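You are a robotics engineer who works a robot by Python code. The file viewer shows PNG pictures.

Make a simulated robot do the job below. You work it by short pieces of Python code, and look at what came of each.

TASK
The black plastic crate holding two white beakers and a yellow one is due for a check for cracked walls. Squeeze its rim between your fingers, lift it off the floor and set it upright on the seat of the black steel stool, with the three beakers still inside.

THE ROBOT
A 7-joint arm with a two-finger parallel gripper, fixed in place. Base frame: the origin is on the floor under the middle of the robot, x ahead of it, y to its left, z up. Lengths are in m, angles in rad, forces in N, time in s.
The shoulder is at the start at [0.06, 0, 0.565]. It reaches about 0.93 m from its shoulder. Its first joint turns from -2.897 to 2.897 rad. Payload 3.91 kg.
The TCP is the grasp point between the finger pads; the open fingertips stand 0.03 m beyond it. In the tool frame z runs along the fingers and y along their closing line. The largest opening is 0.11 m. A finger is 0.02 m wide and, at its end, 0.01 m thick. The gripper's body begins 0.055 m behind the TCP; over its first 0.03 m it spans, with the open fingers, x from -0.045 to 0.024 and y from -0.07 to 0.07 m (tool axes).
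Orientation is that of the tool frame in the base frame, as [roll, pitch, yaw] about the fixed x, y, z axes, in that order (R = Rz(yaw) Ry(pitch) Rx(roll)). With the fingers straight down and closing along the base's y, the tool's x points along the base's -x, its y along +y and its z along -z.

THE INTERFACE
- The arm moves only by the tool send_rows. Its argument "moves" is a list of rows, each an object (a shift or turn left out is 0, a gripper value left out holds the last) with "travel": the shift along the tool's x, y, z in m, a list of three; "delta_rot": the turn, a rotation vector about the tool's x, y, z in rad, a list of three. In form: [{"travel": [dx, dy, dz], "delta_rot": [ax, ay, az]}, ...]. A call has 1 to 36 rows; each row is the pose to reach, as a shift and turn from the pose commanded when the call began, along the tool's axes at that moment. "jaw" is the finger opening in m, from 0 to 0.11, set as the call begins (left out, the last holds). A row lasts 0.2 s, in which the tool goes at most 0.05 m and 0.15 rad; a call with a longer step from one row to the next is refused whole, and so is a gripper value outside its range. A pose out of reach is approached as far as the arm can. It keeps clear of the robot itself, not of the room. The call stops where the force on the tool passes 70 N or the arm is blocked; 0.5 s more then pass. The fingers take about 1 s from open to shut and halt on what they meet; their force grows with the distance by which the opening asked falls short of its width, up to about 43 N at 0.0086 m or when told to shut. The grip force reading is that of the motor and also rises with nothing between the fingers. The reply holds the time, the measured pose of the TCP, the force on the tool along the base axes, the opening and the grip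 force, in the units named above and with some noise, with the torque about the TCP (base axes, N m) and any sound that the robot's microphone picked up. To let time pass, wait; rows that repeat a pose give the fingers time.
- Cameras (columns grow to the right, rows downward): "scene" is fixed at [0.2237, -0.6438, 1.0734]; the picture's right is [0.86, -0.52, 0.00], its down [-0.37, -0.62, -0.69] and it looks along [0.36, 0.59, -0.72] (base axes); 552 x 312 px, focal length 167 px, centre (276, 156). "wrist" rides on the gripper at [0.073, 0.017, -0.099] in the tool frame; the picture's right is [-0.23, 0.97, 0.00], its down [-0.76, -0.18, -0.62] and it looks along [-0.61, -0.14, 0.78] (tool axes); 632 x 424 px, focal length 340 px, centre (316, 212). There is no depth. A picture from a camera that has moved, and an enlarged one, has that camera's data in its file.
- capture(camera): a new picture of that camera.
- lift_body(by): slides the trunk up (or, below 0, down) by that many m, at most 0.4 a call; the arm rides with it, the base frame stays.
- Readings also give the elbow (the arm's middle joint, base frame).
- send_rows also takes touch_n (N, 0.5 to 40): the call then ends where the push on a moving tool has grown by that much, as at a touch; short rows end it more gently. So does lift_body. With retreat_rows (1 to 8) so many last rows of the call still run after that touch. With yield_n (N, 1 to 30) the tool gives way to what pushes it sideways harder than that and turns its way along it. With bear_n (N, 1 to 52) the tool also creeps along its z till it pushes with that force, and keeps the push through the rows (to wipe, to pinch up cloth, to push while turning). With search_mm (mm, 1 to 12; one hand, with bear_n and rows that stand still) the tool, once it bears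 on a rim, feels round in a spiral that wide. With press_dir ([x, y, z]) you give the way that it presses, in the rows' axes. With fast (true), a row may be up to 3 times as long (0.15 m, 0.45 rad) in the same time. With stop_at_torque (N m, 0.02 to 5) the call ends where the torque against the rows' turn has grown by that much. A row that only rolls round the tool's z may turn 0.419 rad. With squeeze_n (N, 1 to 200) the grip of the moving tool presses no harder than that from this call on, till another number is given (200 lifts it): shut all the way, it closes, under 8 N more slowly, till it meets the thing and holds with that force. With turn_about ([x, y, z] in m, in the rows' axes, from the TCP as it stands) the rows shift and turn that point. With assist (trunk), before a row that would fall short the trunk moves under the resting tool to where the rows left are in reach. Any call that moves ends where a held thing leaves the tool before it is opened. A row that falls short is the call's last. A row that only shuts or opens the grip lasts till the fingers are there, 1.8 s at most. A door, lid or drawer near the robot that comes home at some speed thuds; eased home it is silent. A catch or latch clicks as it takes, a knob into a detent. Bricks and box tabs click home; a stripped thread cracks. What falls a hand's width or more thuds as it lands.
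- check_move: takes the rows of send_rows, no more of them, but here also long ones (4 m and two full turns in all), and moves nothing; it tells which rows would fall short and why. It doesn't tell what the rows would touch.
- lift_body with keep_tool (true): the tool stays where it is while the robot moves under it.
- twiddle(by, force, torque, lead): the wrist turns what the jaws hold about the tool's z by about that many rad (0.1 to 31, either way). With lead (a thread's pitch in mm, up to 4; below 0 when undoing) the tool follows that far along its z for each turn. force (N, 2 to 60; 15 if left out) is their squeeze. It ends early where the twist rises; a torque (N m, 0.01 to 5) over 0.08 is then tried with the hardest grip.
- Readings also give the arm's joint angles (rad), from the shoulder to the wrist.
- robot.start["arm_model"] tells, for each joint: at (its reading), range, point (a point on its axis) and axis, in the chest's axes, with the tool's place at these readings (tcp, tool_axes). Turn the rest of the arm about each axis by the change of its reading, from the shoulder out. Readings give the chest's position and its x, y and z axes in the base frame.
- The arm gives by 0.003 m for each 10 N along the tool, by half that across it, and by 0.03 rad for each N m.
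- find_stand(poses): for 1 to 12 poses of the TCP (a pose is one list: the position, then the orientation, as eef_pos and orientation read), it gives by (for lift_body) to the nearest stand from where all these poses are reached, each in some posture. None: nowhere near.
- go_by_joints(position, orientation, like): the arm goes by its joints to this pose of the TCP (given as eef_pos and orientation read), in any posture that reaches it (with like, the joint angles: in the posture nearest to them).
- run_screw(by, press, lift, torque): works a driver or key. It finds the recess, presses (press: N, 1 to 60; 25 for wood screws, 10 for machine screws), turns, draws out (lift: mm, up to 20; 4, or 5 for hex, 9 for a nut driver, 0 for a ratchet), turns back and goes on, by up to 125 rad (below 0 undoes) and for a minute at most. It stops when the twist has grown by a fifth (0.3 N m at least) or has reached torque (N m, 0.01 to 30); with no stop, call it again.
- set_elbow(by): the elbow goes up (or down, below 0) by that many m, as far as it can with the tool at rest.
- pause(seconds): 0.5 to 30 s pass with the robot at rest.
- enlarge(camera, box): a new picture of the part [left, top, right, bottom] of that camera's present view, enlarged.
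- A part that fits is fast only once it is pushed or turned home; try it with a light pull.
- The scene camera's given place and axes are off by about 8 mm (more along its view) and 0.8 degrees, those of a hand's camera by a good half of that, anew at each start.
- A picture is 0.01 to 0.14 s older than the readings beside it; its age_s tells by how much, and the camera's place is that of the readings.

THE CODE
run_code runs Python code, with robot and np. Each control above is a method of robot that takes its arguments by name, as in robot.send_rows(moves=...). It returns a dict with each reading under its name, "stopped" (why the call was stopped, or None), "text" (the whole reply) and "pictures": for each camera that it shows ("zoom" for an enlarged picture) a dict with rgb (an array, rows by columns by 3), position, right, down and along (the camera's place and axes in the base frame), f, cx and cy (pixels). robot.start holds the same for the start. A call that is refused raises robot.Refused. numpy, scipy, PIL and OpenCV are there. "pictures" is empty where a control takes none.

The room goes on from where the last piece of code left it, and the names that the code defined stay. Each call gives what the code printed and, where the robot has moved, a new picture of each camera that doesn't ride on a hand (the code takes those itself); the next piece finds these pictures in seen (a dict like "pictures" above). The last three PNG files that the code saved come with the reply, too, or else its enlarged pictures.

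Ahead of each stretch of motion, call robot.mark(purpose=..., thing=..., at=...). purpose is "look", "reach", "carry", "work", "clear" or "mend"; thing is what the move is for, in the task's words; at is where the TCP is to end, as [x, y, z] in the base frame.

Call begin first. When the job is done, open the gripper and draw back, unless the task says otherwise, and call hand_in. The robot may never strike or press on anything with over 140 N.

Request:
begin()

```text
The code runs in /workdir/runs/start0.
clock: 0.0
eef_pos: [0.4292, 0.2018, 0.8883]
orientation: [-3.14, 0.0, -3.141]
wrist_force: [0.2, 0.3, -0.1]
moment: [0.01, 0.02, -0.02]
grip_width: 0.1097
grip_force: 0.0
joint angles: [-0.559, 0.215, -0.084, 0.948, 0.021, 1.977, 0.483]
elbow: [0.162, 0.0596, 0.9207]
trunk travel left (down, up): [-0.12, 0.07]
chest position: [-0.0001, 0.0004, 0.5645]
chest axes: [[1.0, 0.0004, -0.0014], [-0.0004, 1.0, -0.0021], [0.0014, 0.0021, 1.0]]
at 0 s; pictures: scene
```

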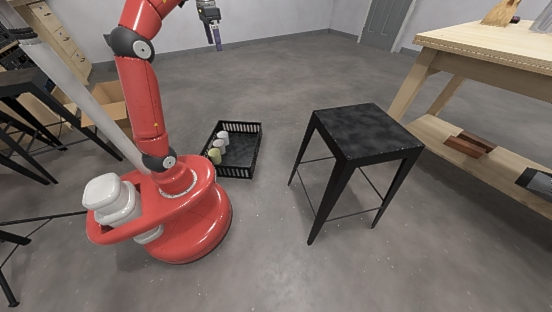

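```python
from PIL import Image
import json
print({k:v for k,v in robot.start.items() if k not in('pictures',)})
s=robot.capture(camera='scene'); w=robot.capture(camera='wrist')
S0=s['pictures']['scene']; W0=w['pictures']['wrist']
for p in (S0,W0): print({k:v for k,v in p.items() if k!='rgb'})
Image.fromarray(W0['rgb']).resize((1264,848),Image.LANCZOS).save('w0.png')
z=robot.enlarge(camera='scene',box=[185,110,277,190]); Z0=z['pictures']['zoom']
print({k:v for k,v in Z0.items() if k!='rgb'},Z0['rgb'].shape)
Image.fromarray(Z0['rgb']).save('z0.png')
z=robot.enlarge(camera='scene',box=[275,90,440,255]); Z1=z['pictures']['zoom']
print({k:v for k,v in Z1.items() if k!='rgb'},Z1['rgb'].shape)
Image.fromarray(Z1['rgb']).save('z1.png')
```

```text
{'stopped': None, 'text': 'clock: 0.0\neef_pos: [0.4292, 0.2018, 0.8883]\norientation: [-3.14, 0.0, -3.141]\nwrist_force: [0.2, 0.3, -0.1]\nmoment: [0.01, 0.02, -0.02]\ngrip_width: 0.1097\ngrip_force: 0.0\njoint angles: [-0.559, 0.215, -0.084, 0.948, 0.021, 1.977, 0.483]\nelbow: [0.162, 0.0596, 0.9207]\ntrunk travel left (down, up): [-0.12, 0.07]\nchest position: [-0.0001, 0.0004, 0.5645]\nchest axes: [[1.0, 0.0004, -0.0014], [-0.0004, 1.0, -0.0021], [0.0014, 0.0021, 1.0]]', 'clock': 0.0, 'eef_pos': [0.4292, 0.2018, 0.8883], 'orientation': [-3.14, 0.0, -3.141], 'wrist_force': [0.2, 0.3, -0.1], 'moment': [0.01, 0.02, -0.02], 'grip_width': 0.1097, 'grip_force': 0.0, 'joint angles': [-0.559, 0.215, -0.084, 0.948, 0.021, 1.977, 0.483], 'elbow': [0.162, 0.0596, 0.9207], 'trunk travel left (down, up)': [-0.12, 0.07], 'chest position': [-0.0001, 0.0004, 0.5645], 'chest axes': [[1.0, 0.0004, -0.0014], [-0.0004, 1.0, -0.0021], [0.0014, 0.0021, 1.0]], 'arm_model': {'at': [-0.55798, 0.21468, -0.08378, 0.94841, 0.02007, 1.97798, 0.48346], 'range':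 [[-2.86234, 2.86234], [-1.46608, 2.05949], [-2.56563, 2.56563], [0.03491, 2.56563], [-2.86234, 2.86234], [-2.00713, 2.00713], [-3.00197, 3.00197]], 'point': [[0.0594, -0.0008, -0.1672], [0.0592, -0.0012, 0.0003], [0.0793, 0.0112, 0.1101], [0.1594, 0.0572, 0.3583], [0.2355, 0.0979, 0.4373], [0.4263, 0.198, 0.5311], [0.4264, 0.1982, 0.4611]], 'axis': [[0.0014, 0.0021, -1.0], [-0.5295, 0.8483, 0.001], [0.1794, 0.1108, 0.9775], [-0.4582, 0.8887, -0.0166], [0.8119, 0.4261, 0.3991], [-0.4654, 0.8851, 0.0018], [0.0021, 0.0031, -1.0]], 'slides': [False, False, False, False, False, False, False], 'tcp': [0.4267, 0.1986, 0.3261], 'tool_axes': [[-1.0, -0.0006, -0.0021], [-0.0006, 1.0, 0.0031], [0.0021, 0.0031, -1.0]]}}
{'position': array([ 0.2237, -0.6438,  1.0734]), 'right': array([ 0.8555, -0.5179,  0.    ]), 'down': array([-0.3746, -0.6188, -0.6905]), 'along': array([ 0.3576,  0.5907, -0.7233]), 'f': 167.3, 'cx': 276.0, 'cy': 156.0, 'age_s': 0.115}
{'position': array([0.3578, 0.2204, 0.9867]), 'right': array([ 0.2255,  0.9743, -0.0022]), 'down': array([ 0.7624, -0.1751,  0.623 ]), 'along': array([ 0.6066, -0.1422, -0.7822]), 'f': 339.9, 'cx': 316.0, 'cy': 212.0, 'age_s': 0.035}
{'position': array([ 0.2237, -0.6438,  1.0734]), 'right': array([ 0.8555, -0.5179,  0.    ]), 'down': array([-0.3746, -0.6188, -0.6905]), 'along': array([ 0.3576,  0.5907, -0.7233]), 'f': 652.4, 'cx': 451.5, 'cy': 179.4, 'age_s': 0.115} (312, 552, 3)
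{'position': array([ 0.2237, -0.6438,  1.0734]), 'right': array([ 0.8555, -0.5179,  0.    ]), 'down': array([-0.3746, -0.6188, -0.6905]), 'along': array([ 0.3576,  0.5907, -0.7233]), 'f': 316.3, 'cx': 121.9, 'cy': 124.8, 'age_s': 0.115} (312, 552, 3)
at 0 s; pictures: w0.png, z0.png, z1.png
```

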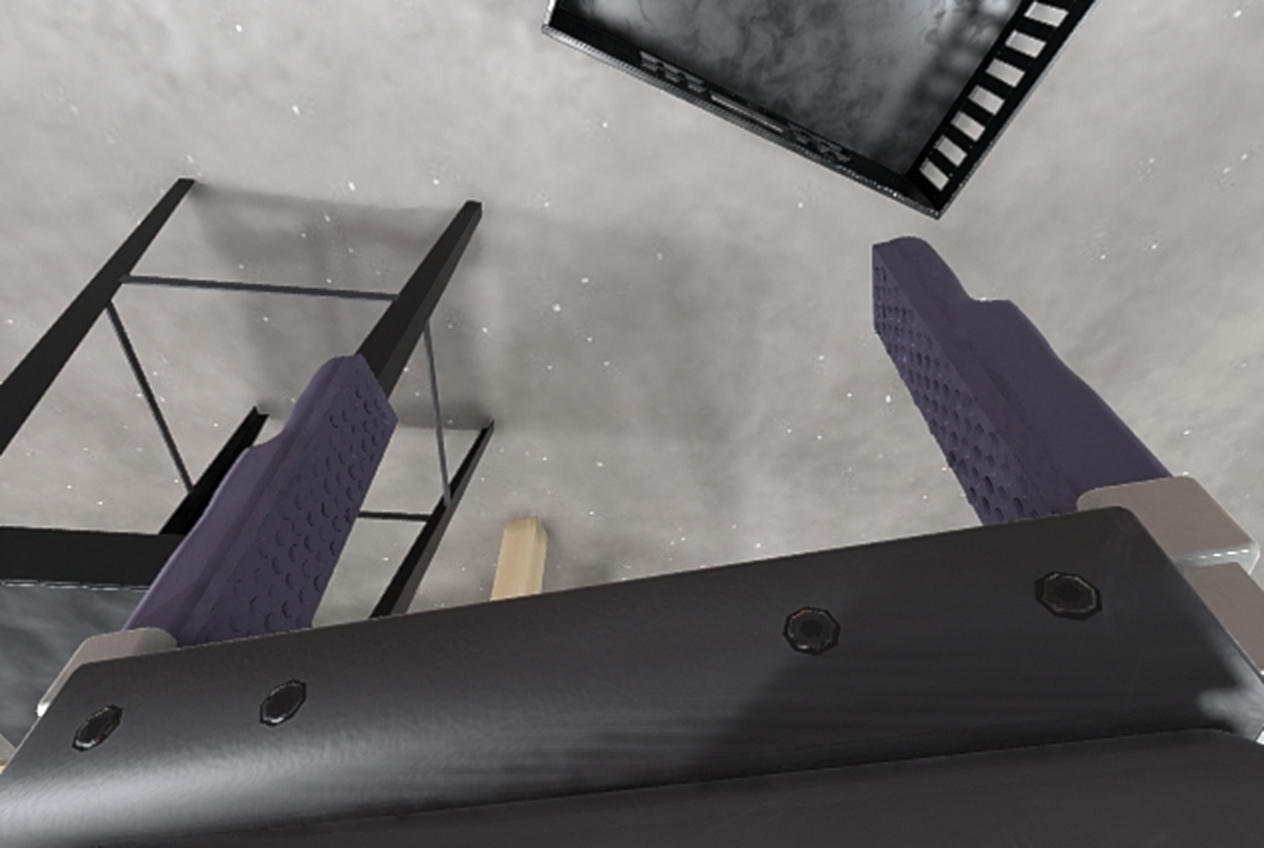

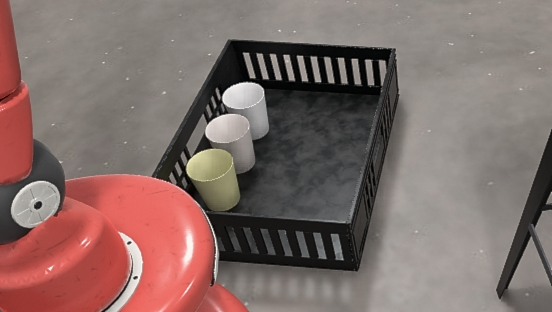

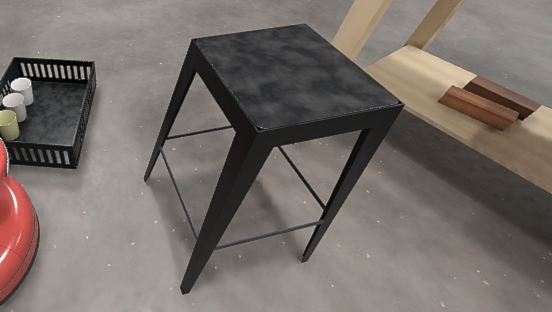

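```python
def zoom(cam,box,name,scale=2,gamma=0.6):
    z=robot.enlarge(camera=cam,box=box)['pictures']['zoom']
    a=(255*(z['rgb']/255.)**gamma).astype(np.uint8)
    im=Image.fromarray(a); im=im.resize((im.width*scale,im.height*scale),Image.LANCZOS); im.save(name)
    z=dict(z); z['f']*=scale; z['cx']*=scale; z['cy']*=scale; z['rgb']=np.array(im)
    print(name,{k:v for k,v in z.items() if k in('f','cx','cy')},z['rgb'].shape)
    return z
ZA=zoom('scene',[180,115,290,185],'a.png',2)
ZB=zoom('scene',[305,98,430,168],'b.png',2)
ZC=zoom('wrist',[260,0,560,130],'c.png',2)
```

```text
a.png {'f': 1491.2, 'cx': 917.4, 'cy': 365.4} (624, 1104, 3)
b.png {'f': 1477.6, 'cx': -256.2, 'cy': 515.2} (624, 1104, 3)
c.png {'f': 1432.2, 'cx': 236.0, 'cy': 893.2} (848, 1264, 3)
at 0 s; pictures: a.png, b.png, c.png
```

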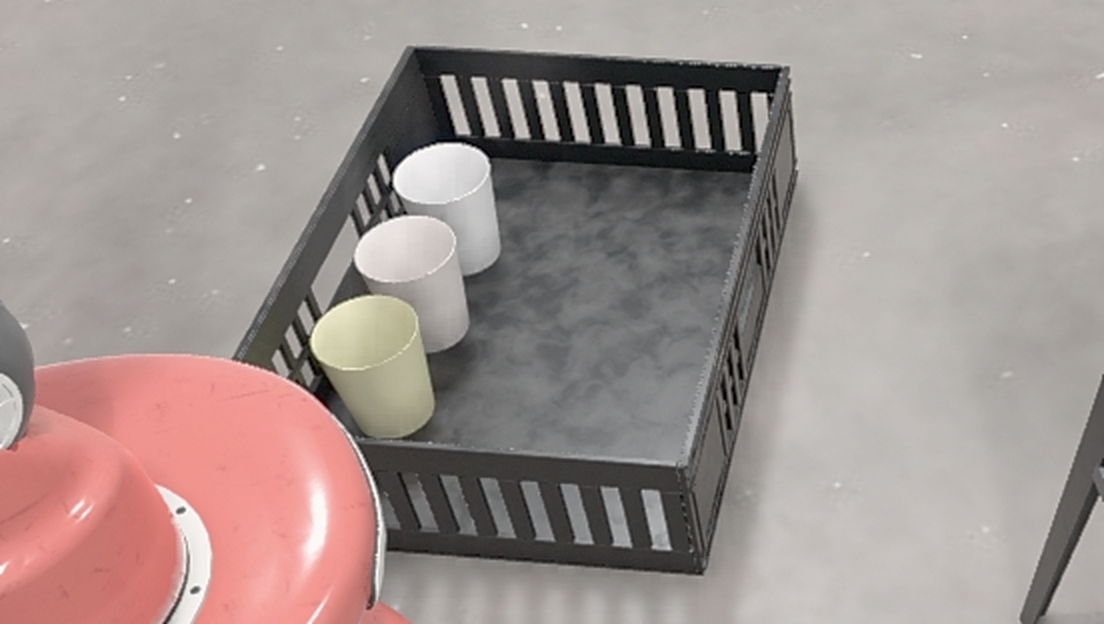

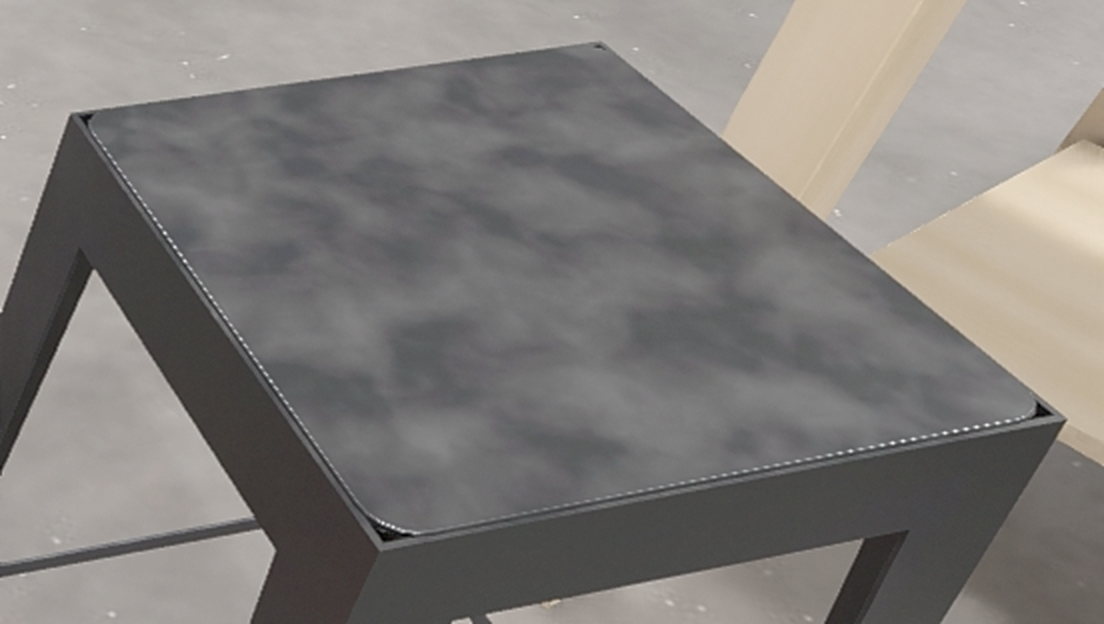

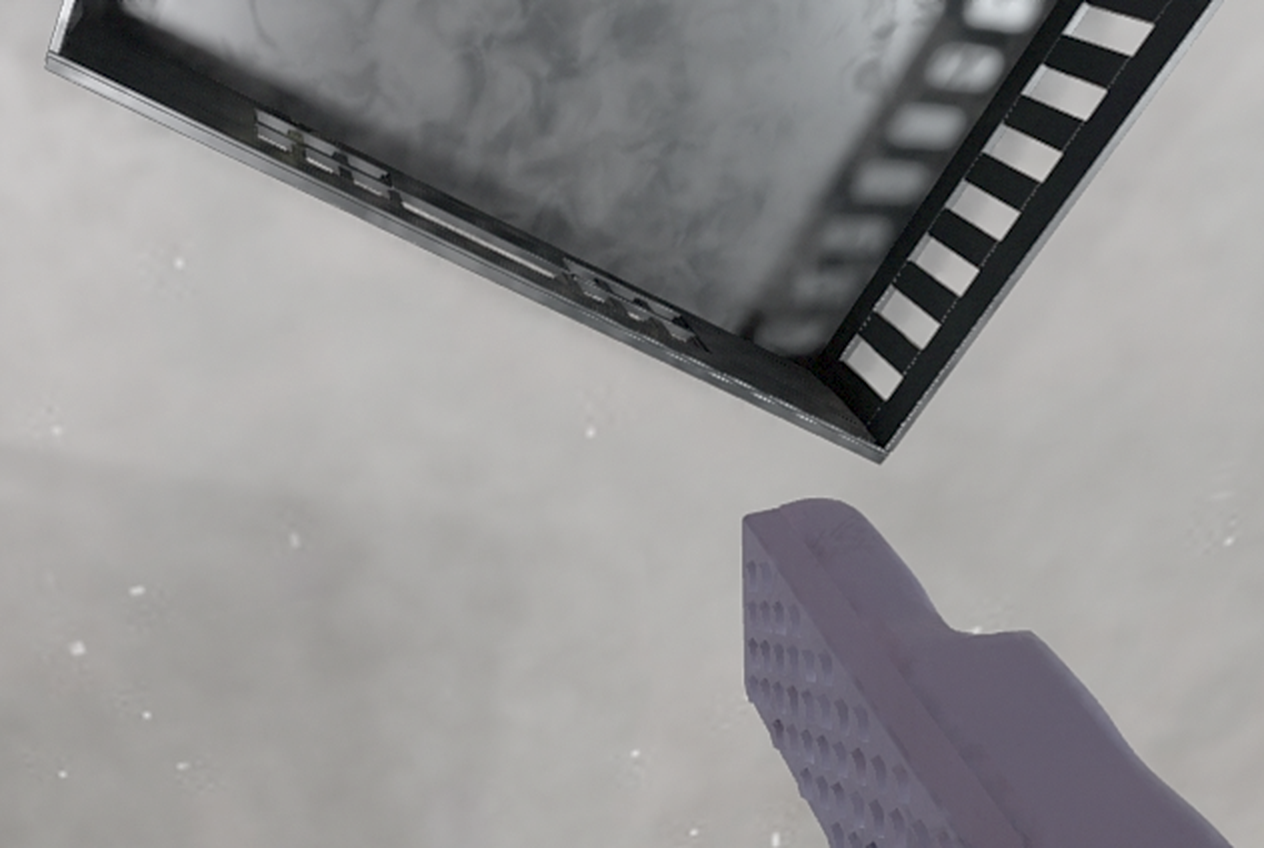

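```python
np.set_printoptions(precision=4,suppress=True)
def ray(P,u,v):
    d=np.array(P['along'])+np.array(P['right'])*(u-P['cx'])/P['f']+np.array(P['down'])*(v-P['cy'])/P['f']
    return np.array(P['position']),d/np.linalg.norm(d)
def atz(P,u,v,z):
    o,d=ray(P,u,v); return o+d*(z-o[2])/d[2]
def tri(*rays):
    A=np.zeros((3,3));b=np.zeros(3)
    for o,d in rays:
        M=np.eye(3)-np.outer(d,d);A+=M;b+=M@o
    p=np.linalg.solve(A,b)
    return p,[round(float(np.linalg.norm(np.cross(p-o,d))),4) for o,d in rays]
def proj(P,p):
    q=np.array(p)-P['position'];z=q@P['along']
    return np.array([P['cx']+P['f']*(q@P['right'])/z,P['cy']+P['f']*(q@P['down'])/z])
print('near right top',tri(ray(ZA,688,468),ray(ZC,46,67)))
print('far right top',tri(ray(ZA,790,67),ray(ZC,882,463)))
print('near right bottom',atz(ZA,703,574,0))
for z in (0.1,0.11,0.12,0.13):
    print(z,[atz(ZA,*uv,z)[:2] for uv in[(688,468),(790,67),(410,46),(234,357)]],[atz(ZC,*uv,z)[:2] for uv in[(46,67),(882,463),(1222,0)]])
print('beaker bases',[atz(ZA,*uv,0.005)[:2] for uv in[(393,408),(432,325),(465,250)]])
print('beaker tops',[atz(ZA,*uv,0.1)[:2] for uv in[(365,332),(405,250),(442,174)]])
W2=dict(W0);W2['f']*=2;W2['cx']*=2;W2['cy']*=2
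print('feet', [atz(Z1,*uv,0)[:2] for uv in [(184,293),(146,181),(304,262)]],[atz(W2,*uv,0)[:2] for uv in [(186,180),(475,202),(260,410),(492,422)]])
for z in (0.5,0.55,0.58,0.6,0.62,0.65):
    c=np.array([atz(ZB,*uv,z)[:2] for uv in[(383,548),(72,113),(603,41),(1066,421)]])
    print(z,c.tolist(),c.mean(0),np.linalg.norm(c-np.roll(c,1,0),axis=1), atz(W2,0,581,z)[:2],atz(W2,140,587,z)[:2])
```

```text
near right top (array([0.4582, 0.0972, 0.1637]), [0.0017, 0.0017])
far right top (array([0.7641, 0.5114, 0.1803]), [0.0072, 0.0072])
near right bottom [0.4622 0.1137 0.    ]
0.1 [array([0.4765, 0.149 ]), array([0.8217, 0.6185]), array([0.4719, 0.8778]), array([0.1799, 0.4813])] [array([0.4641, 0.088 ]), array([0.7958, 0.5401]), array([0.5744, 0.7028])]
0.11 [array([0.4739, 0.1409]), array([0.8156, 0.6055]), array([0.4694, 0.8622]), array([0.1804, 0.4697])] [array([0.4629, 0.0895]), array([0.7909, 0.5365]), array([0.572 , 0.6974])]
0.12 [array([0.4713, 0.1327]), array([0.8094, 0.5925]), array([0.4668, 0.8465]), array([0.1808, 0.4582])] [array([0.4617, 0.091 ]), array([0.7859, 0.5329]), array([0.5695, 0.6919])]
0.13 [array([0.4688, 0.1246]), array([0.8033, 0.5796]), array([0.4643, 0.8309]), array([0.1813, 0.4466])] [array([0.4605, 0.0925]), array([0.781 , 0.5293]), array([0.5671, 0.6865])]
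beaker bases [array([0.2899, 0.442 ]), array([0.3591, 0.5329]), array([0.4263, 0.6253])]
beaker tops [array([0.2912, 0.4514]), array([0.3583, 0.5427]), array([0.4276, 0.6372])]
feet [array([ 0.5449, -0.4863]), array([ 0.6757, -0.0839]), array([ 0.9453, -0.6185])] [array([ 0.5396, -0.4855]), array([ 0.6638, -0.0901]), array([ 0.9389, -0.6146]), array([ 1.0603, -0.2107])]
0.5 [[0.7821486807507386, -0.36982382591521656], [0.9194595120370936, 0.046085037663221695], [1.3383573042765282, -0.08590030931874426], [1.191924003690813, -0.5030686798040592]] [ 1.058  -0.2282] [0.4309 0.438  0.4392 0.4421] [ 0.7961 -0.6122] [ 0.8406 -0.4653]
0.55 [[0.7334524232733459, -0.39371431894667663], [0.8587898650160705, -0.014072360109992688], [1.2411601204365799, -0.13454869532164415], [1.1074956810808712, -0.5153403331172735]] [ 0.9852 -0.2644] [0.3933 0.3998 0.4009 0.4036] [ 0.7511 -0.5266] [ 0.791  -0.3949]
0.58 [[0.7042346687869105, -0.4080486147655526], [0.8223880768034567, -0.05016679877392116], [1.182841810132611, -0.16373772692338395], [1.056838687514906, -0.522703325105202]] [ 0.9416 -0.2862] [0.3708 0.3769 0.3779 0.3804] [ 0.7241 -0.4753] [ 0.7613 -0.3526]
0.6 [[0.6847561657959534, -0.4176048119781366], [0.7981202179950473, -0.07422975788320696], [1.1439629365966315, -0.183197081324544], [1.0230673584709293, -0.5276119864304877]] [ 0.9125 -0.3007] [0.3557 0.3616 0.3626 0.365 ] [ 0.7061 -0.4411] [ 0.7414 -0.3244]
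0.62 [[0.6652776628049963, -0.42716100919072064], [0.7738523591866381, -0.09829271699249265], [1.105084063060652, -0.20265643572570397], [0.9892960294269526, -0.5325206477557733]] [ 0.8834 -0.3152] [0.3407 0.3463 0.3473 0.3496] [ 0.6881 -0.4069] [ 0.7216 -0.2962]
0.65 [[0.6360599083185607, -0.44149530500959666], [0.7374505709740241, -0.13438715565642134], [1.046765752756683, -0.23184546732744393], [0.9386390358609874, -0.5398836397437019]] [ 0.8397 -0.3369] [0.3182 0.3234 0.3243 0.3265] [ 0.661  -0.3556] [ 0.6918 -0.254 ]
at 0 s; pictures: none, as the robot has not moved
```

```python
ZD=zoom('scene',[195,125,240,170],'a.png',2,0.5)
ZE=zoom('wrist',[300,15,440,95],'b.png',2,0.5)
ZF=zoom('scene',[60,90,300,280],'c.png',2,0.8)
```

```text
a.png {'f': 2319.8, 'cx': 1363.2, 'cy': 429.8} (624, 1104, 3)
b.png {'f': 3068.8, 'cx': 144.4, 'cy': 1841.4} (848, 1264, 3)
c.png {'f': 549.4, 'cx': 867.2, 'cy': 216.8} (624, 1104, 3)
at 0 s; pictures: a.png, b.png, c.png
```

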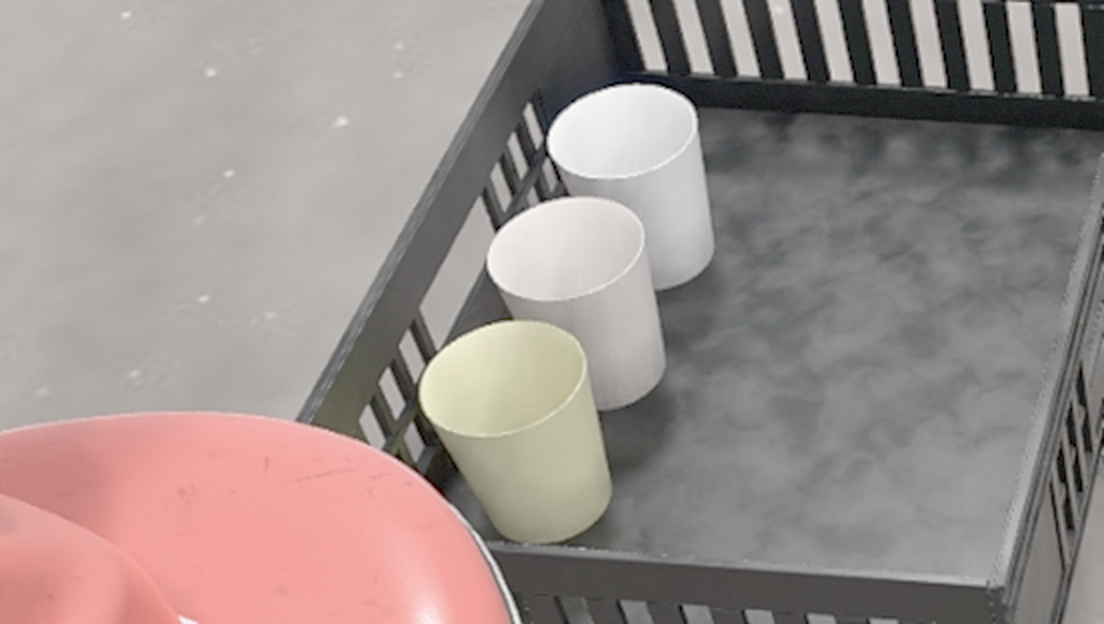

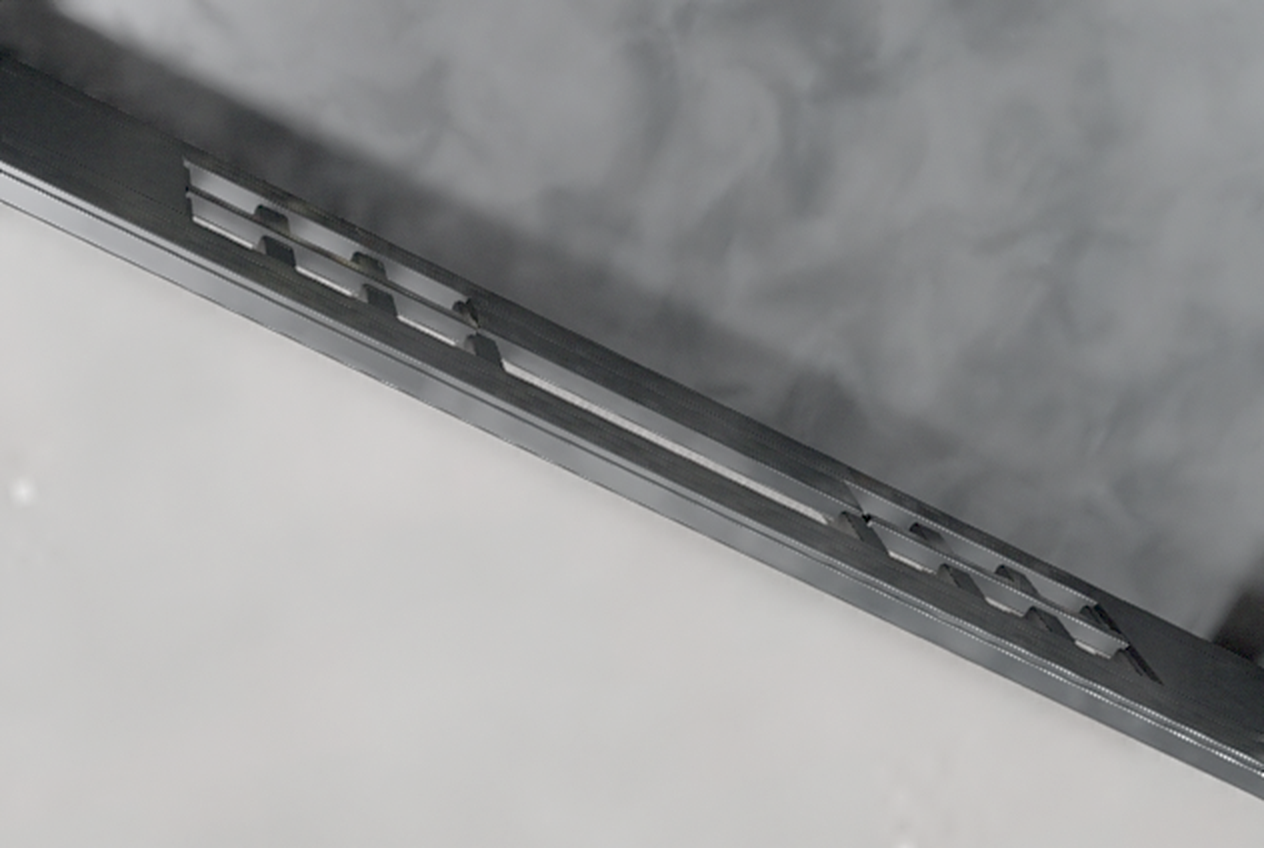

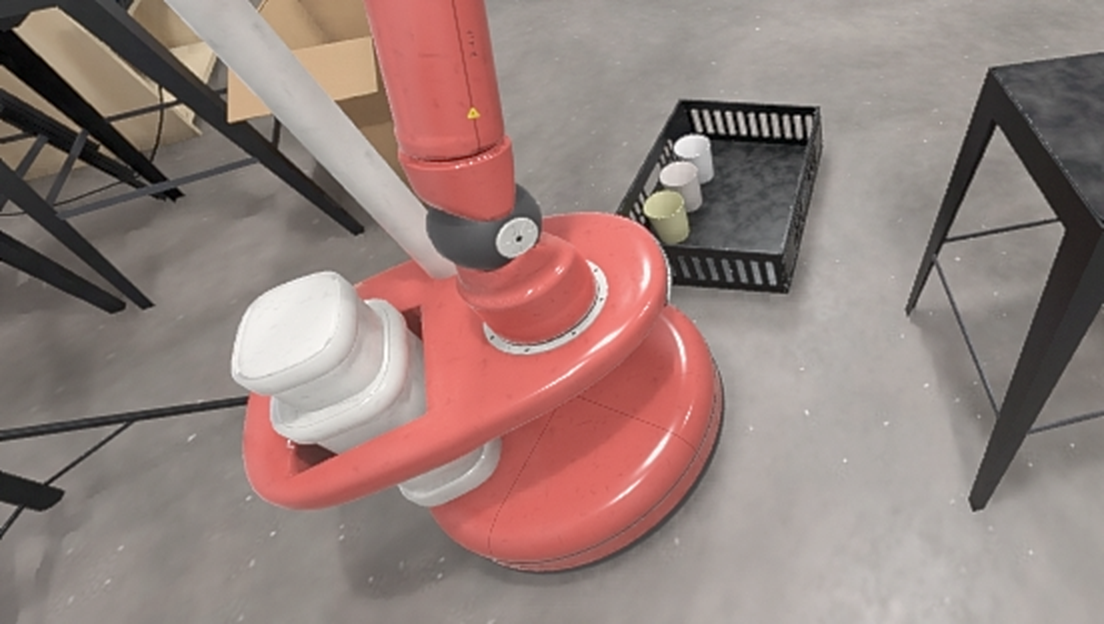

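```python
from scipy.optimize import least_squares
from scipy.spatial.transform import Rotation as Rot, Slerp
def adj(P,e):
    Q=dict(P);B=np.array([P['right'],P['down'],P['along']]).T
    B2=B@Rot.from_rotvec(e[3:]).as_matrix()
    Q['position']=np.array(P['position'])+B@e[:3];Q['right'],Q['down'],Q['along']=B2.T
    return Q
def cpt(c,a,b,z):  # a: +1 right wall, b:+1 far end
    n=np.array([np.cos(c[2]),np.sin(c[2]),0]);t=np.array([-n[1],n[0],0])
    return np.array([c[0],c[1],0])+a*c[3]/2*n+b*c[4]/2*t+[0,0,z*c[5]]
def lined(P,p,q,uv):
    a,b=proj(P,p),proj(P,q);d=(b-a)/np.linalg.norm(b-a);r=np.array(uv)-a
    return d[0]*r[1]-d[1]*r[0]
def spt(s,a,b,top):
    n=np.array([np.cos(s[2]),np.sin(s[2]),0]);t=np.array([-n[1],n[0],0]);h=s[3] if top else s[4]
    return np.array([s[0],s[1],s[5]*top])+a*h/2*n+b*h/2*t
def res0(x):
    c=x[:6];s=x[6:12];es=x[12:18];ew=x[18:24];r=[]
    A=adj(ZA,es);B=adj(ZB,es);F=adj(ZF,es);C=adj(ZC,ew);W=adj(W2,ew);Z=adj(Z1,es)
    for P,p,uv,sg in [(A,cpt(c,1,-1,1),(690,469),3),(A,cpt(c,1,1,1),(790,67),3),(A,cpt(c,-1,1,1),(409,46),3),(A,cpt(c,1,-1,0),(703,574),3),(A,cpt(c,1,1,0),(798,172),4),
        (C,cpt(c,1,-1,1),(45,68),3),(C,cpt(c,1,1,1),(882,463),3),
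        (B,spt(s,-1,-1,1),(383,548),3),(B,spt(s,-1,1,1),(72,113),3),(B,spt(s,1,1,1),(603,41),3),(B,spt(s,1,-1,1),(1066,421),3),
        (Z,spt(s,-1,-1,0),(183,294),2),(Z,spt(s,-1,1,0),(144,179),2),(Z,spt(s,1,-1,0),(307,261),2),
        (W,spt(s,-1,-1,0),(179,179),3),(W,spt(s,-1,1,0),(482,203),3),(W,spt(s,1,1,0),(494,426),6)]:
        r+=list((proj(P,p)-uv)/sg)
    r.append(lined(A,cpt(c,-1,1,1),cpt(c,-1,-1,1),(233,357))/3)
    r.append(lined(A,cpt(c,1,-1,1),cpt(c,-1,-1,1),(365,444))/3)
    r.append(lined(C,cpt(c,1,1,1),cpt(c,-1,1,1),(1224,0))/3)
    for uv in[(0,579),(140,585)]: r.append(lined(W,spt(s,-1,-1,1),spt(s,-1,1,1),uv)/3)
    r+=list(es/np.array([.005,.005,.008,.008,.008,.008]))+list(ew/np.array([.003,.003,.005,.005,.005,.005]))
    return np.array(r)
x0=np.r_[0.46,0.44,-0.63,0.4,0.52,0.16, 0.8,-0.35,-0.31,0.3,0.42,0.68,np.zeros(12)]
f=least_squares(res0,x0);X=f.x;print(X[:6],X[6:12],X[12:18],X[18:],f.fun.round(1),np.sqrt(np.diag(np.linalg.inv(f.jac.T@f.jac)))[:12],sep='\n')
c=X[:6];n=np.array([np.cos(c[2]),np.sin(c[2]),0]);t=np.array([-n[1],n[0],0]);M=cpt(c,-1,0,1);print('mid',M,'corner',cpt(c,-1,-1,1))
D=adj(ZD,X[12:18])
def onwall(P,u,v,off):
    o,d=ray(P,u,v);p=o+d*((M+off*n-o)@n)/(d@n);return np.array([(p-M)@t,p[2]])
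print('hole',[onwall(D,*uv,0.014) for uv in[(418,312),(484,186),(441,355),(506,232)]])
for uv in [(503,378),(566,247),(622,130)]:
    for z in (.09,.1,.11):
        p=atz(D,*uv,z);print(z,(p-M)@n,(p-M)@t,end=' | ')
    print()
for uv in [(547,497),(605,370),(660,252)]:
    p=atz(D,*uv,0.008);print((p-M)@n,(p-M)@t)
print('pole',atz(ZF,440,265,0.4),'plate',[atz(ZF,*uv,0.37) for uv in[(668,270),(620,217),(560,216)]])
def ori(yaw): return [np.pi,0,float((np.pi+yaw+np.pi)%(2*np.pi)-np.pi)]
yg=c[2]+np.pi/2; yp=X[8]+np.pi/2
print(robot.find_stand(poses=[[M[0],M[1],0.11]+ori(yg),[M[0],M[1],0.6]+ori(yg),[0.63,-0.29,0.9]+ori(yp),[0.63,-0.29,0.78]+ori(yp)])['text'])
```

```text
[ 0.4535  0.4318 -0.6352  0.4081  0.5382  0.1423]
[ 0.8065 -0.3543 -0.3104  0.3032  0.4334  0.6594]
[ 0.0008  0.003   0.0082 -0.0108 -0.0002 -0.0032]
[ 0.0001  0.0008 -0.004  -0.0007 -0.0002  0.0019]
[-0.7 -0.2  0.   0.3 -0.3 -0.   1.  -0.5 -0.   0.5 -0.1 -0.3  0.2  0.4
 -0.1  0.2  0.2 -0.2 -0.4  0.6  0.3 -0.3 -0.3 -0.2 -0.2 -0.6 -0.3 -0.2
  0.2 -0.2 -0.3 -0.1  0.   0.6  0.3  0.1  0.   0.1 -0.3  0.2  0.6  1.
 -1.4 -0.  -0.4  0.   0.3 -0.8 -0.1 -0.   0.4]
[0.0052 0.0048 0.0049 0.0036 0.0035 0.0034 0.0055 0.005  0.0056 0.0028
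 0.0041 0.0032]
mid [0.2892 0.5529 0.1423] corner [0.1296 0.3363 0.1423]
hole [array([-0.0714,  0.1134]), array([0.0403, 0.1146]), array([-0.0665,  0.0727]), array([0.0461, 0.071 ])]
0.09 0.06835414086413245 -0.09778195637222709 | 0.1 0.07439773521396723 -0.1070176000717466 | 0.11 0.08044132956380198 -0.11625324377126613 | 
0.09 0.06805174745243195 0.016303870569928252 | 0.1 0.07409844212538594 0.005898548851120424 | 0.11 0.08014513679833997 -0.004506772867687651 | 
0.09 0.0675772909100148 0.12975808280935347 | 0.1 0.07362885000306069 0.11818955877340392 | 0.11 0.07968040909610657 0.10662103473745438 | 
0.08014597235424775 -0.11755857920080337
0.08110691428359151 -0.008925256028592338
0.0828358945111116 0.10281119613608412
pole [-0.0688  0.163   0.4   ] plate [array([ 0.2336, -0.0041,  0.37  ]), array([0.197 , 0.1568, 0.37  ]), array([0.1066, 0.2143, 0.37  ])]
by: None
at 0 s; pictures: scene
```

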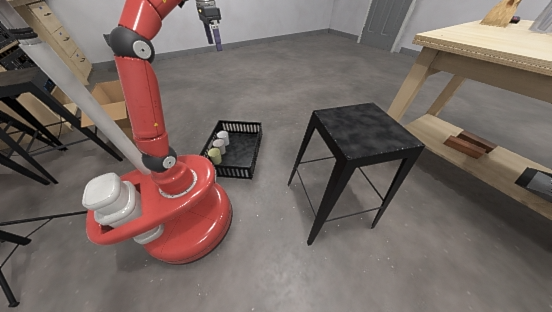

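```python
for p in [[M[0],M[1],0.09]+ori(yg),[M[0],M[1],0.6]+ori(yg),[M[0],M[1],0.85]+ori(yg),[0.63,-0.29,0.9]+ori(yp),[0.63,-0.29,0.85]+ori(yp),[0.63,-0.29,0.8]+ori(yp),[0.63,-0.29,0.75]+ori(yp),[0.66,-0.30,0.76]+ori(yp),[0.66,-0.30,0.82]+ori(yp)]:
    r=robot.find_stand(poses=[p]);print(np.round(p,2),r['text'])
```

```text
[ 0.29  0.55  0.09  3.14  0.   -2.21] by: -0.1
[ 0.29  0.55  0.6   3.14  0.   -2.21] by: 0.0
[ 0.29  0.55  0.85  3.14  0.   -2.21] by: None
[ 0.63 -0.29  0.9   3.14  0.   -1.88] by: None
[ 0.63 -0.29  0.85  3.14  0.   -1.88] by: None
[ 0.63 -0.29  0.8   3.14  0.   -1.88] by: None
[ 0.63 -0.29  0.75  3.14  0.   -1.88] by: None
[ 0.66 -0.3   0.76  3.14  0.   -1.88] by: None
[ 0.66 -0.3   0.82  3.14  0.   -1.88] by: None
at 0 s; pictures: scene
```

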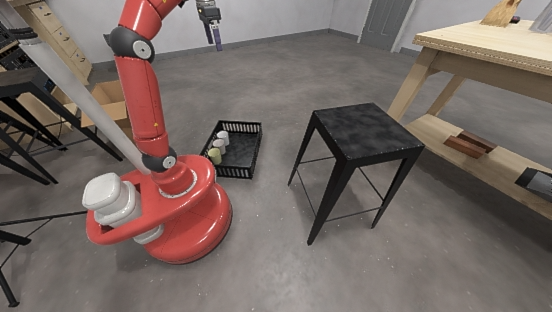

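```python
AM=robot.start['arm_model'];q0=np.array(AM['at']);RG=np.array(AM['range']);PT=np.array(AM['point']);AX=np.array(AM['axis']);AX/=np.linalg.norm(AX,axis=1)[:,None]
def fk(q,h=0.5645,full=False):
    R=np.eye(3);p=np.zeros(3);pts=[];axs=[]
    for i in range(7):
        pts.append(R@PT[i]+p+[0,0,h]);axs.append(R@AX[i])
        Ri=Rot.from_rotvec(AX[i]*(q[i]-q0[i])).as_matrix()
        p=p+R@(PT[i]-Ri@PT[i]);R=R@Ri
    P=R@np.array(AM['tcp'])+p+[0,0,h];Rt=R@np.array(AM['tool_axes']).T
    return (P,Rt,np.array(pts),np.array(axs)) if full else (P,Rt)
def ik(p,R,qi,h,m=0.03):
    def r(q):
        P,Rt=fk(q,h);return np.r_[P-p,0.3*Rot.from_matrix(Rt@R.T).as_rotvec(),0.002*(q-qi)]
    s=least_squares(r,np.clip(qi,RG[:,0]+m+1e-3,RG[:,1]-m-1e-3),bounds=(RG[:,0]+m,RG[:,1]-m));return s.x,np.linalg.norm(s.fun[:6])
print(np.linalg.norm(PT[3]-PT[1]),np.linalg.norm(PT[5]-PT[3]))
def toolR(phi,lean=0,up=0):
    # phi: heading of the crate's inward normal; lean>0: wrist moves toward -t (camera side); up>0 raises the crate's far side
    n=np.array([np.cos(phi),np.sin(phi),0]);t=np.array([-n[1],n[0],0])
    R=np.array([-t,-n,[0,0,-1]]).T
    return Rot.from_rotvec(-t*up).as_matrix()@Rot.from_rotvec(n*lean).as_matrix()@R
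print(np.linalg.det(toolR(0)),toolR(0,0.3)[:,2],toolR(0,0,0.1)[:,2])
SC=X[6:8];SH=np.array([0.06,0,0.6345])
for lean in(-30,-20,-10,0,10,20,30):
    out=[]
    for phi in(-70,-55,-40,-25,-18,0,15):
        ph=np.radians(phi);p=np.r_[SC-0.197*np.array([np.cos(ph),np.sin(ph)]),0.79];R=toolR(ph,np.radians(lean),0.05)
        out.append(np.linalg.norm(p-0.205*R[:,2]-SH))
    R=toolR(c[2],np.radians(lean));pg=np.r_[M[:2]+0.007*n[:2],0.10]
    print(lean,np.round(out,3),'grasp',np.linalg.norm(pg-0.205*R[:,2]-[0.06,0,0.5645]).round(3))
for h in(0.6345,0.5645,0.4645):
    print(h,ik(pg,toolR(c[2]),np.array([-1.1,1.3,0,1.2,0,0.7,0.2]),h))
def pose(p,R): return [float(v) for v in p]+[float(v) for v in Rot.from_matrix(R).as_euler('xyz')]
for z in(0.76,0.8):
  for d in(0.2,0.22,0.24,0.26,0.28):
    ph=-0.40;p=np.r_[SC-d*np.array([np.cos(ph),np.sin(ph)]),z];R=toolR(ph,0,0.05)
    print(z,d,np.linalg.norm(p-0.205*R[:,2]-SH).round(3),robot.find_stand(poses=[pose(p,R)])['text'],ik(p,R,np.array([0.4,0.8,0,0.6,0,1.7,-1.5]),0.6345))
```

```text
0.37631715347562883 0.34773566109905957
1.0 [ 0.      0.2955 -0.9553] [ 0.0998  0.     -0.995 ]
-30 [0.85  0.796 0.748 0.711 0.698 0.683 0.691] grasp 0.754
-20 [0.83  0.782 0.742 0.714 0.706 0.702 0.719] grasp 0.719
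-10 [0.808 0.766 0.734 0.715 0.712 0.721 0.745] grasp 0.684
0 [0.782 0.747 0.724 0.716 0.718 0.739 0.771] grasp 0.651
10 [0.755 0.727 0.713 0.716 0.723 0.755 0.795] grasp 0.621
20 [0.726 0.705 0.701 0.715 0.726 0.77  0.816] grasp 0.595
30 [0.697 0.683 0.689 0.712 0.729 0.782 0.835] grasp 0.574
0.6345 (array([-1.1657,  1.6519,  0.0012,  0.8864, -0.0011,  0.6056,  0.2309]), np.float64(1.6108690257956874e-05))
0.5645 (array([-1.1656,  1.4515,  0.0011,  1.1094, -0.001 ,  0.5831,  0.231 ]), np.float64(3.363556801579169e-06))
0.4645 (array([-1.1648,  1.212 ,  0.0022,  1.3008, -0.0026,  0.6312,  0.232 ]), np.float64(5.29307499519252e-06))
0.76 0.2 0.699 by: None (array([ 0.4574,  0.727 ,  0.0085,  0.7351, -0.0056,  1.6298, -1.6226]), np.float64(1.109295858260849e-05))
0.76 0.22 0.682 by: None (array([ 0.4595,  0.6354,  0.0076,  0.8977, -0.0043,  1.5588, -1.6245]), np.float64(1.8568880956770165e-05))
0.76 0.24 0.664 by: None (array([ 0.4609,  0.5584,  0.0056,  1.0287, -0.0026,  1.5048, -1.627 ]), np.float64(2.26940008943892e-05))
0.76 0.26 0.647 by: 0.0 (array([ 0.4616,  0.4894,  0.0028,  1.1415, -0.0008,  1.4611, -1.63  ]), np.float64(2.547894010791721e-05))
0.76 0.28 0.63 by: 0.0 (array([ 0.4617,  0.4256, -0.0007,  1.2418,  0.0009,  1.4245, -1.6333]), np.float64(2.756269936086493e-05))
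0.8 0.2 0.719 by: None (array([ 0.4557,  0.8164,  0.007 ,  0.4464, -0.0051,  1.8291, -1.6233]), np.float64(2.6006702946313474e-05))
0.8 0.22 0.702 by: None (array([ 0.4587,  0.6775,  0.0076,  0.7056, -0.0046,  1.7089, -1.6246]), np.float64(8.770565471857768e-06))
0.8 0.24 0.685 by: None (array([ 0.4606,  0.5835,  0.006 ,  0.8698, -0.003 ,  1.6386, -1.6268]), np.float64(1.6892172595152963e-05))
0.8 0.26 0.668 by: None (array([ 0.4615,  0.5051,  0.0033,  1.0003, -0.0011,  1.5866, -1.6297]), np.float64(2.121560553444529e-05))
0.8 0.28 0.652 by: None (array([ 0.4617,  0.435 , -0.0004,  1.1118,  0.0008,  1.5451, -1.633 ]), np.float64(2.407169855614952e-05))
at 0 s; pictures: scene
```

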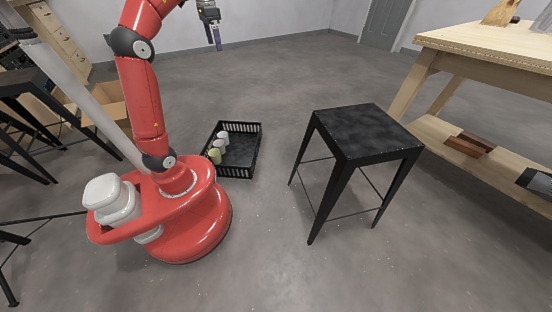

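```python
cur_p=np.array(robot.start['eef_pos']);cur_R=Rot.from_euler('xyz',robot.start['orientation']).as_matrix()
def rows(poses,p0=None,R0=None):
    p0=cur_p if p0 is None else p0;R0=cur_R if R0 is None else R0
    return [{'travel':(R0.T@(np.array(p)-p0)).tolist(),'delta_rot':Rot.from_matrix(R0.T@R).as_rotvec().tolist()} for p,R in poses]
print(robot.check_move(moves=rows([(np.r_[pg[:2],0.4],toolR(c[2])),(np.r_[pg[:2],0.15],toolR(c[2])),(np.r_[pg[:2],0.09],toolR(c[2]))]))['text'])
for z,d in[(0.76,0.2),(0.69,0.2),(0.71,0.2),(0.73,0.2),(0.73,0.22),(0.73,0.24)]:
    ph=-0.40;p=np.r_[SC-d*np.array([np.cos(ph),np.sin(ph)]),z];R=toolR(ph,0,0.05)
    print(z,d,np.linalg.norm(p-0.205*R[:,2]-[0.06,0,0.5645]).round(3),robot.check_move(moves=rows([(np.array([0.5,-0.1,0.75]),R),(p,R)]))['text'])
```

```text
every row is in reach
0.76 0.2 0.735 would fall short: row 2 (row 2: joint 6 at its end (1 is at the shoulder); short by 0.013 m and 0.0 rad; the last pose is in reach with the trunk moved by 0.05 m; with assist the robot looks for a place from which the rows are in reach)
0.69 0.2 0.699 every row is in reach
0.71 0.2 0.709 every row is in reach
0.73 0.2 0.719 every row is in reach
0.73 0.22 0.702 every row is in reach
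0.73 0.24 0.685 every row is in reach
at 0 s; pictures: scene
```

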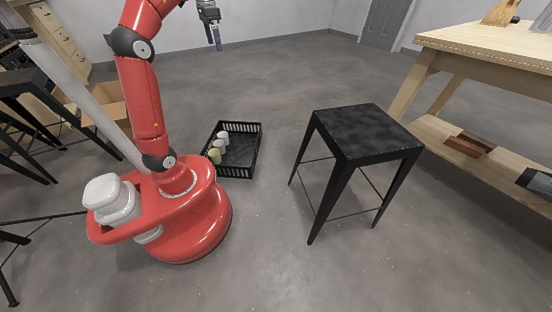

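```python
from scipy.interpolate import CubicSpline
def path(wps,v=0.04,w=0.1,N=None):
    P=np.array([cur_p]+[p for p,_ in wps]);Rs=Rot.from_matrix([cur_R]+[R for _,R in wps])
    seg=np.maximum(np.linalg.norm(np.diff(P,axis=0),axis=1)/v,(Rs[:-1].inv()*Rs[1:]).magnitude()/w)
    s=np.r_[0,np.cumsum(seg)];N=N or int(np.ceil(s[-1]/0.75))+1
    u=(np.arange(N)+.5)/N;vel=np.sin(np.pi/2*np.minimum(1,np.minimum(u,1-u)/0.28))**1.5;ss=np.minimum(np.cumsum(vel)/vel.sum()*s[-1],s[-1])
    cs=CubicSpline(s,P,bc_type='natural');sl=Slerp(s,Rs)
    return [(cs(x),sl(x).as_matrix()) for x in ss]
def send(poses,**k):
    global cur_p,cur_R,last
    last=robot.send_rows(moves=rows(poses),**k)
    print(last['text'])
    if last['stopped']:
        cur_p=np.array(last['eef_pos']);cur_R=Rot.from_euler('xyz',last['orientation']).as_matrix()
    else: cur_p,cur_R=np.array(poses[-1][0]),poses[-1][1]
    return last
def wrist(name,gamma=0.7):
    z=dict(robot.capture(camera='wrist')['pictures']['wrist'])
    im=Image.fromarray((255*(z['rgb']/255.)**gamma).astype(np.uint8)).resize((1264,848),Image.LANCZOS);im.save(name)
    z['f']*=2;z['cx']*=2;z['cy']*=2;z['rgb']=np.array(im);return z
p1=np.r_[(M+0.03*n-0.11*t)[:2],0.40]
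ps=path([(p1,toolR(c[2]))],v=0.045)
print(len(ps),robot.check_move(moves=rows(ps))['text'])
robot.mark(purpose='reach',thing='black plastic crate',at=[float(pg[0]),float(pg[1]),0.10])
send(ps,jaw=0.05)
WA=wrist('a.png')
```

```text
19 every row is in reach
clock: 4.9
eef_pos: [0.247, 0.4465, 0.4016]
orientation: [-3.137, 0.004, -2.203]
wrist_force: [-0.4, -0.5, 0.3]
moment: [-0.02, 0.01, 0.02]
grip_width: 0.0503
grip_force: 0.0
joint angles: [-1.009, 0.593, 0.213, 1.892, -0.195, 0.67, 0.401]
elbow: [0.1789, 0.2058, 0.854]
joints allow a turn about the tool's z of: [3.491, -4.189]
trunk travel left (down, up): [-0.12, 0.07]
chest position: [0.0011, 0.0018, 0.5643]
chest axes: [[1.0, 0.0, -0.0009], [0.0, 1.0, -0.0037], [0.0009, 0.0037, 1.0]]
at 5 s; pictures: scene, a.png
```

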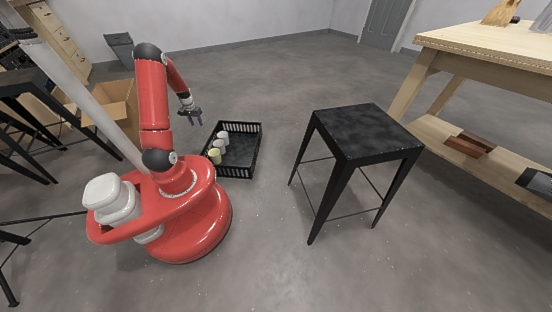

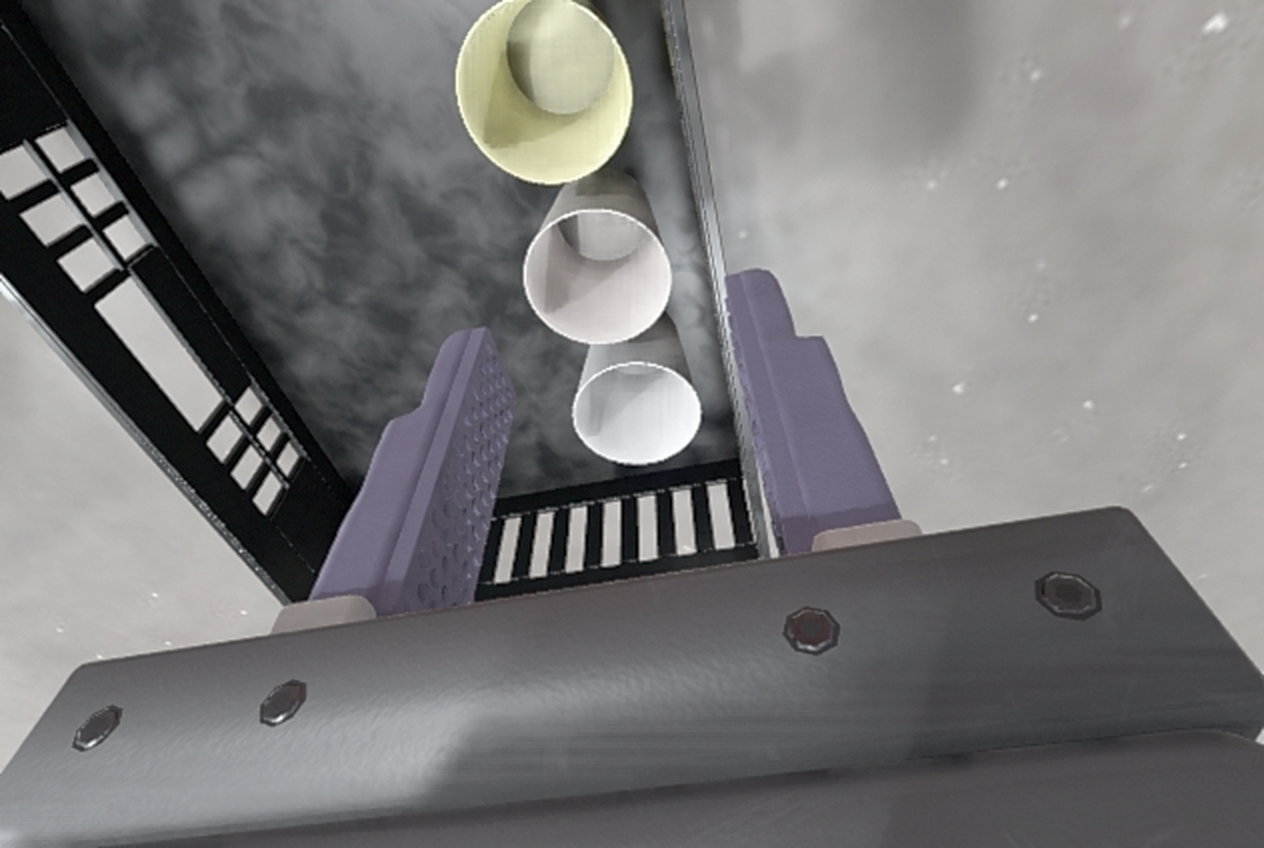

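```python
ZG=zoom('wrist',[250,0,410,150],'a.png',2,0.6)
ZH=zoom('wrist',[0,40,200,310],'b.png',2,0.5)
def loc(p): return np.array([(p-M)@n,(p-M)@t,p[2]])
WAa=adj(WA,X[18:])
print('cam',loc(WAa['position']))
for a,b in [((503,378),(546,93)),((566,247),(598,281)),((622,130),(638,417))]:
    p,e=tri(ray(D,*a),ray(WAa,*b));print(loc(p),e)
print('beaker edges',[loc(atz(WAa,*uv,0.11)) for uv in[(524,282),(671,268),(457,88),(633,92)]])
print('rim outer',[loc(atz(WAa,*uv,0.142)) for uv in[(683,0),(725,265),(780,555)]])
print('rim inner',[loc(atz(WAa,*uv,0.142)) for uv in[(667,0),(711,265),(768,555)]])
print('right rim',[loc(atz(WAa,*uv,0.142)) for uv in[(0,292),(280,603)]])
def onn(P,u,v,off):
    o,d=ray(P,u,v);return loc(o+d*((M+off*n-o)@n)/(d@n))
print('hole',[onn(WAa,*uv,0.398) for uv in[(95,303),(134,276),(198,431),(226,399)]])
print('far floor edge',[loc(atz(WAa,*uv,0.006)) for uv in[(500,497),(735,457)]])
```

```text
a.png {'f': 1921.6, 'cx': 552.8, 'cy': 1198.6} (848, 1264, 3)
b.png {'f': 1067.6, 'cx': 992.4, 'cy': 540.2} (848, 1264, 3)
cam [ 0.0116 -0.1848  0.503 ]
[ 0.077  -0.1083  0.103 ] [0.0016, 0.0016]
[0.0776 0.0042 0.1047] [0.0027, 0.0027]
[0.0772 0.116  0.1059] [0.0033, 0.0033]
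beaker edges [array([ 0.1243, -0.0059,  0.11  ]), array([0.0315, 0.0059, 0.11  ]), array([ 0.1222, -0.1215,  0.11  ]), array([ 0.0317, -0.0984,  0.11  ])]
rim outer [array([-0.0008, -0.1377,  0.142 ]), array([-0.0006, -0.0044,  0.142 ]), array([-0.0073,  0.256 ,  0.142 ])]
rim inner [array([ 0.0063, -0.1393,  0.142 ]), array([ 0.0072, -0.0063,  0.142 ]), array([0.0021, 0.2538, 0.142 ])]
right rim [array([ 0.4183, -0.0845,  0.142 ]), array([0.4195, 0.2214, 0.142 ])]
hole [array([ 0.398 , -0.0558,  0.1126]), array([ 0.398 , -0.0539,  0.0708]), array([0.398 , 0.0529, 0.1137]), array([0.398 , 0.0548, 0.0716])]
far floor edge [array([0.2568, 0.2663, 0.006 ]), array([0.0145, 0.2665, 0.006 ])]
at 5 s; pictures: a.png, b.png
```

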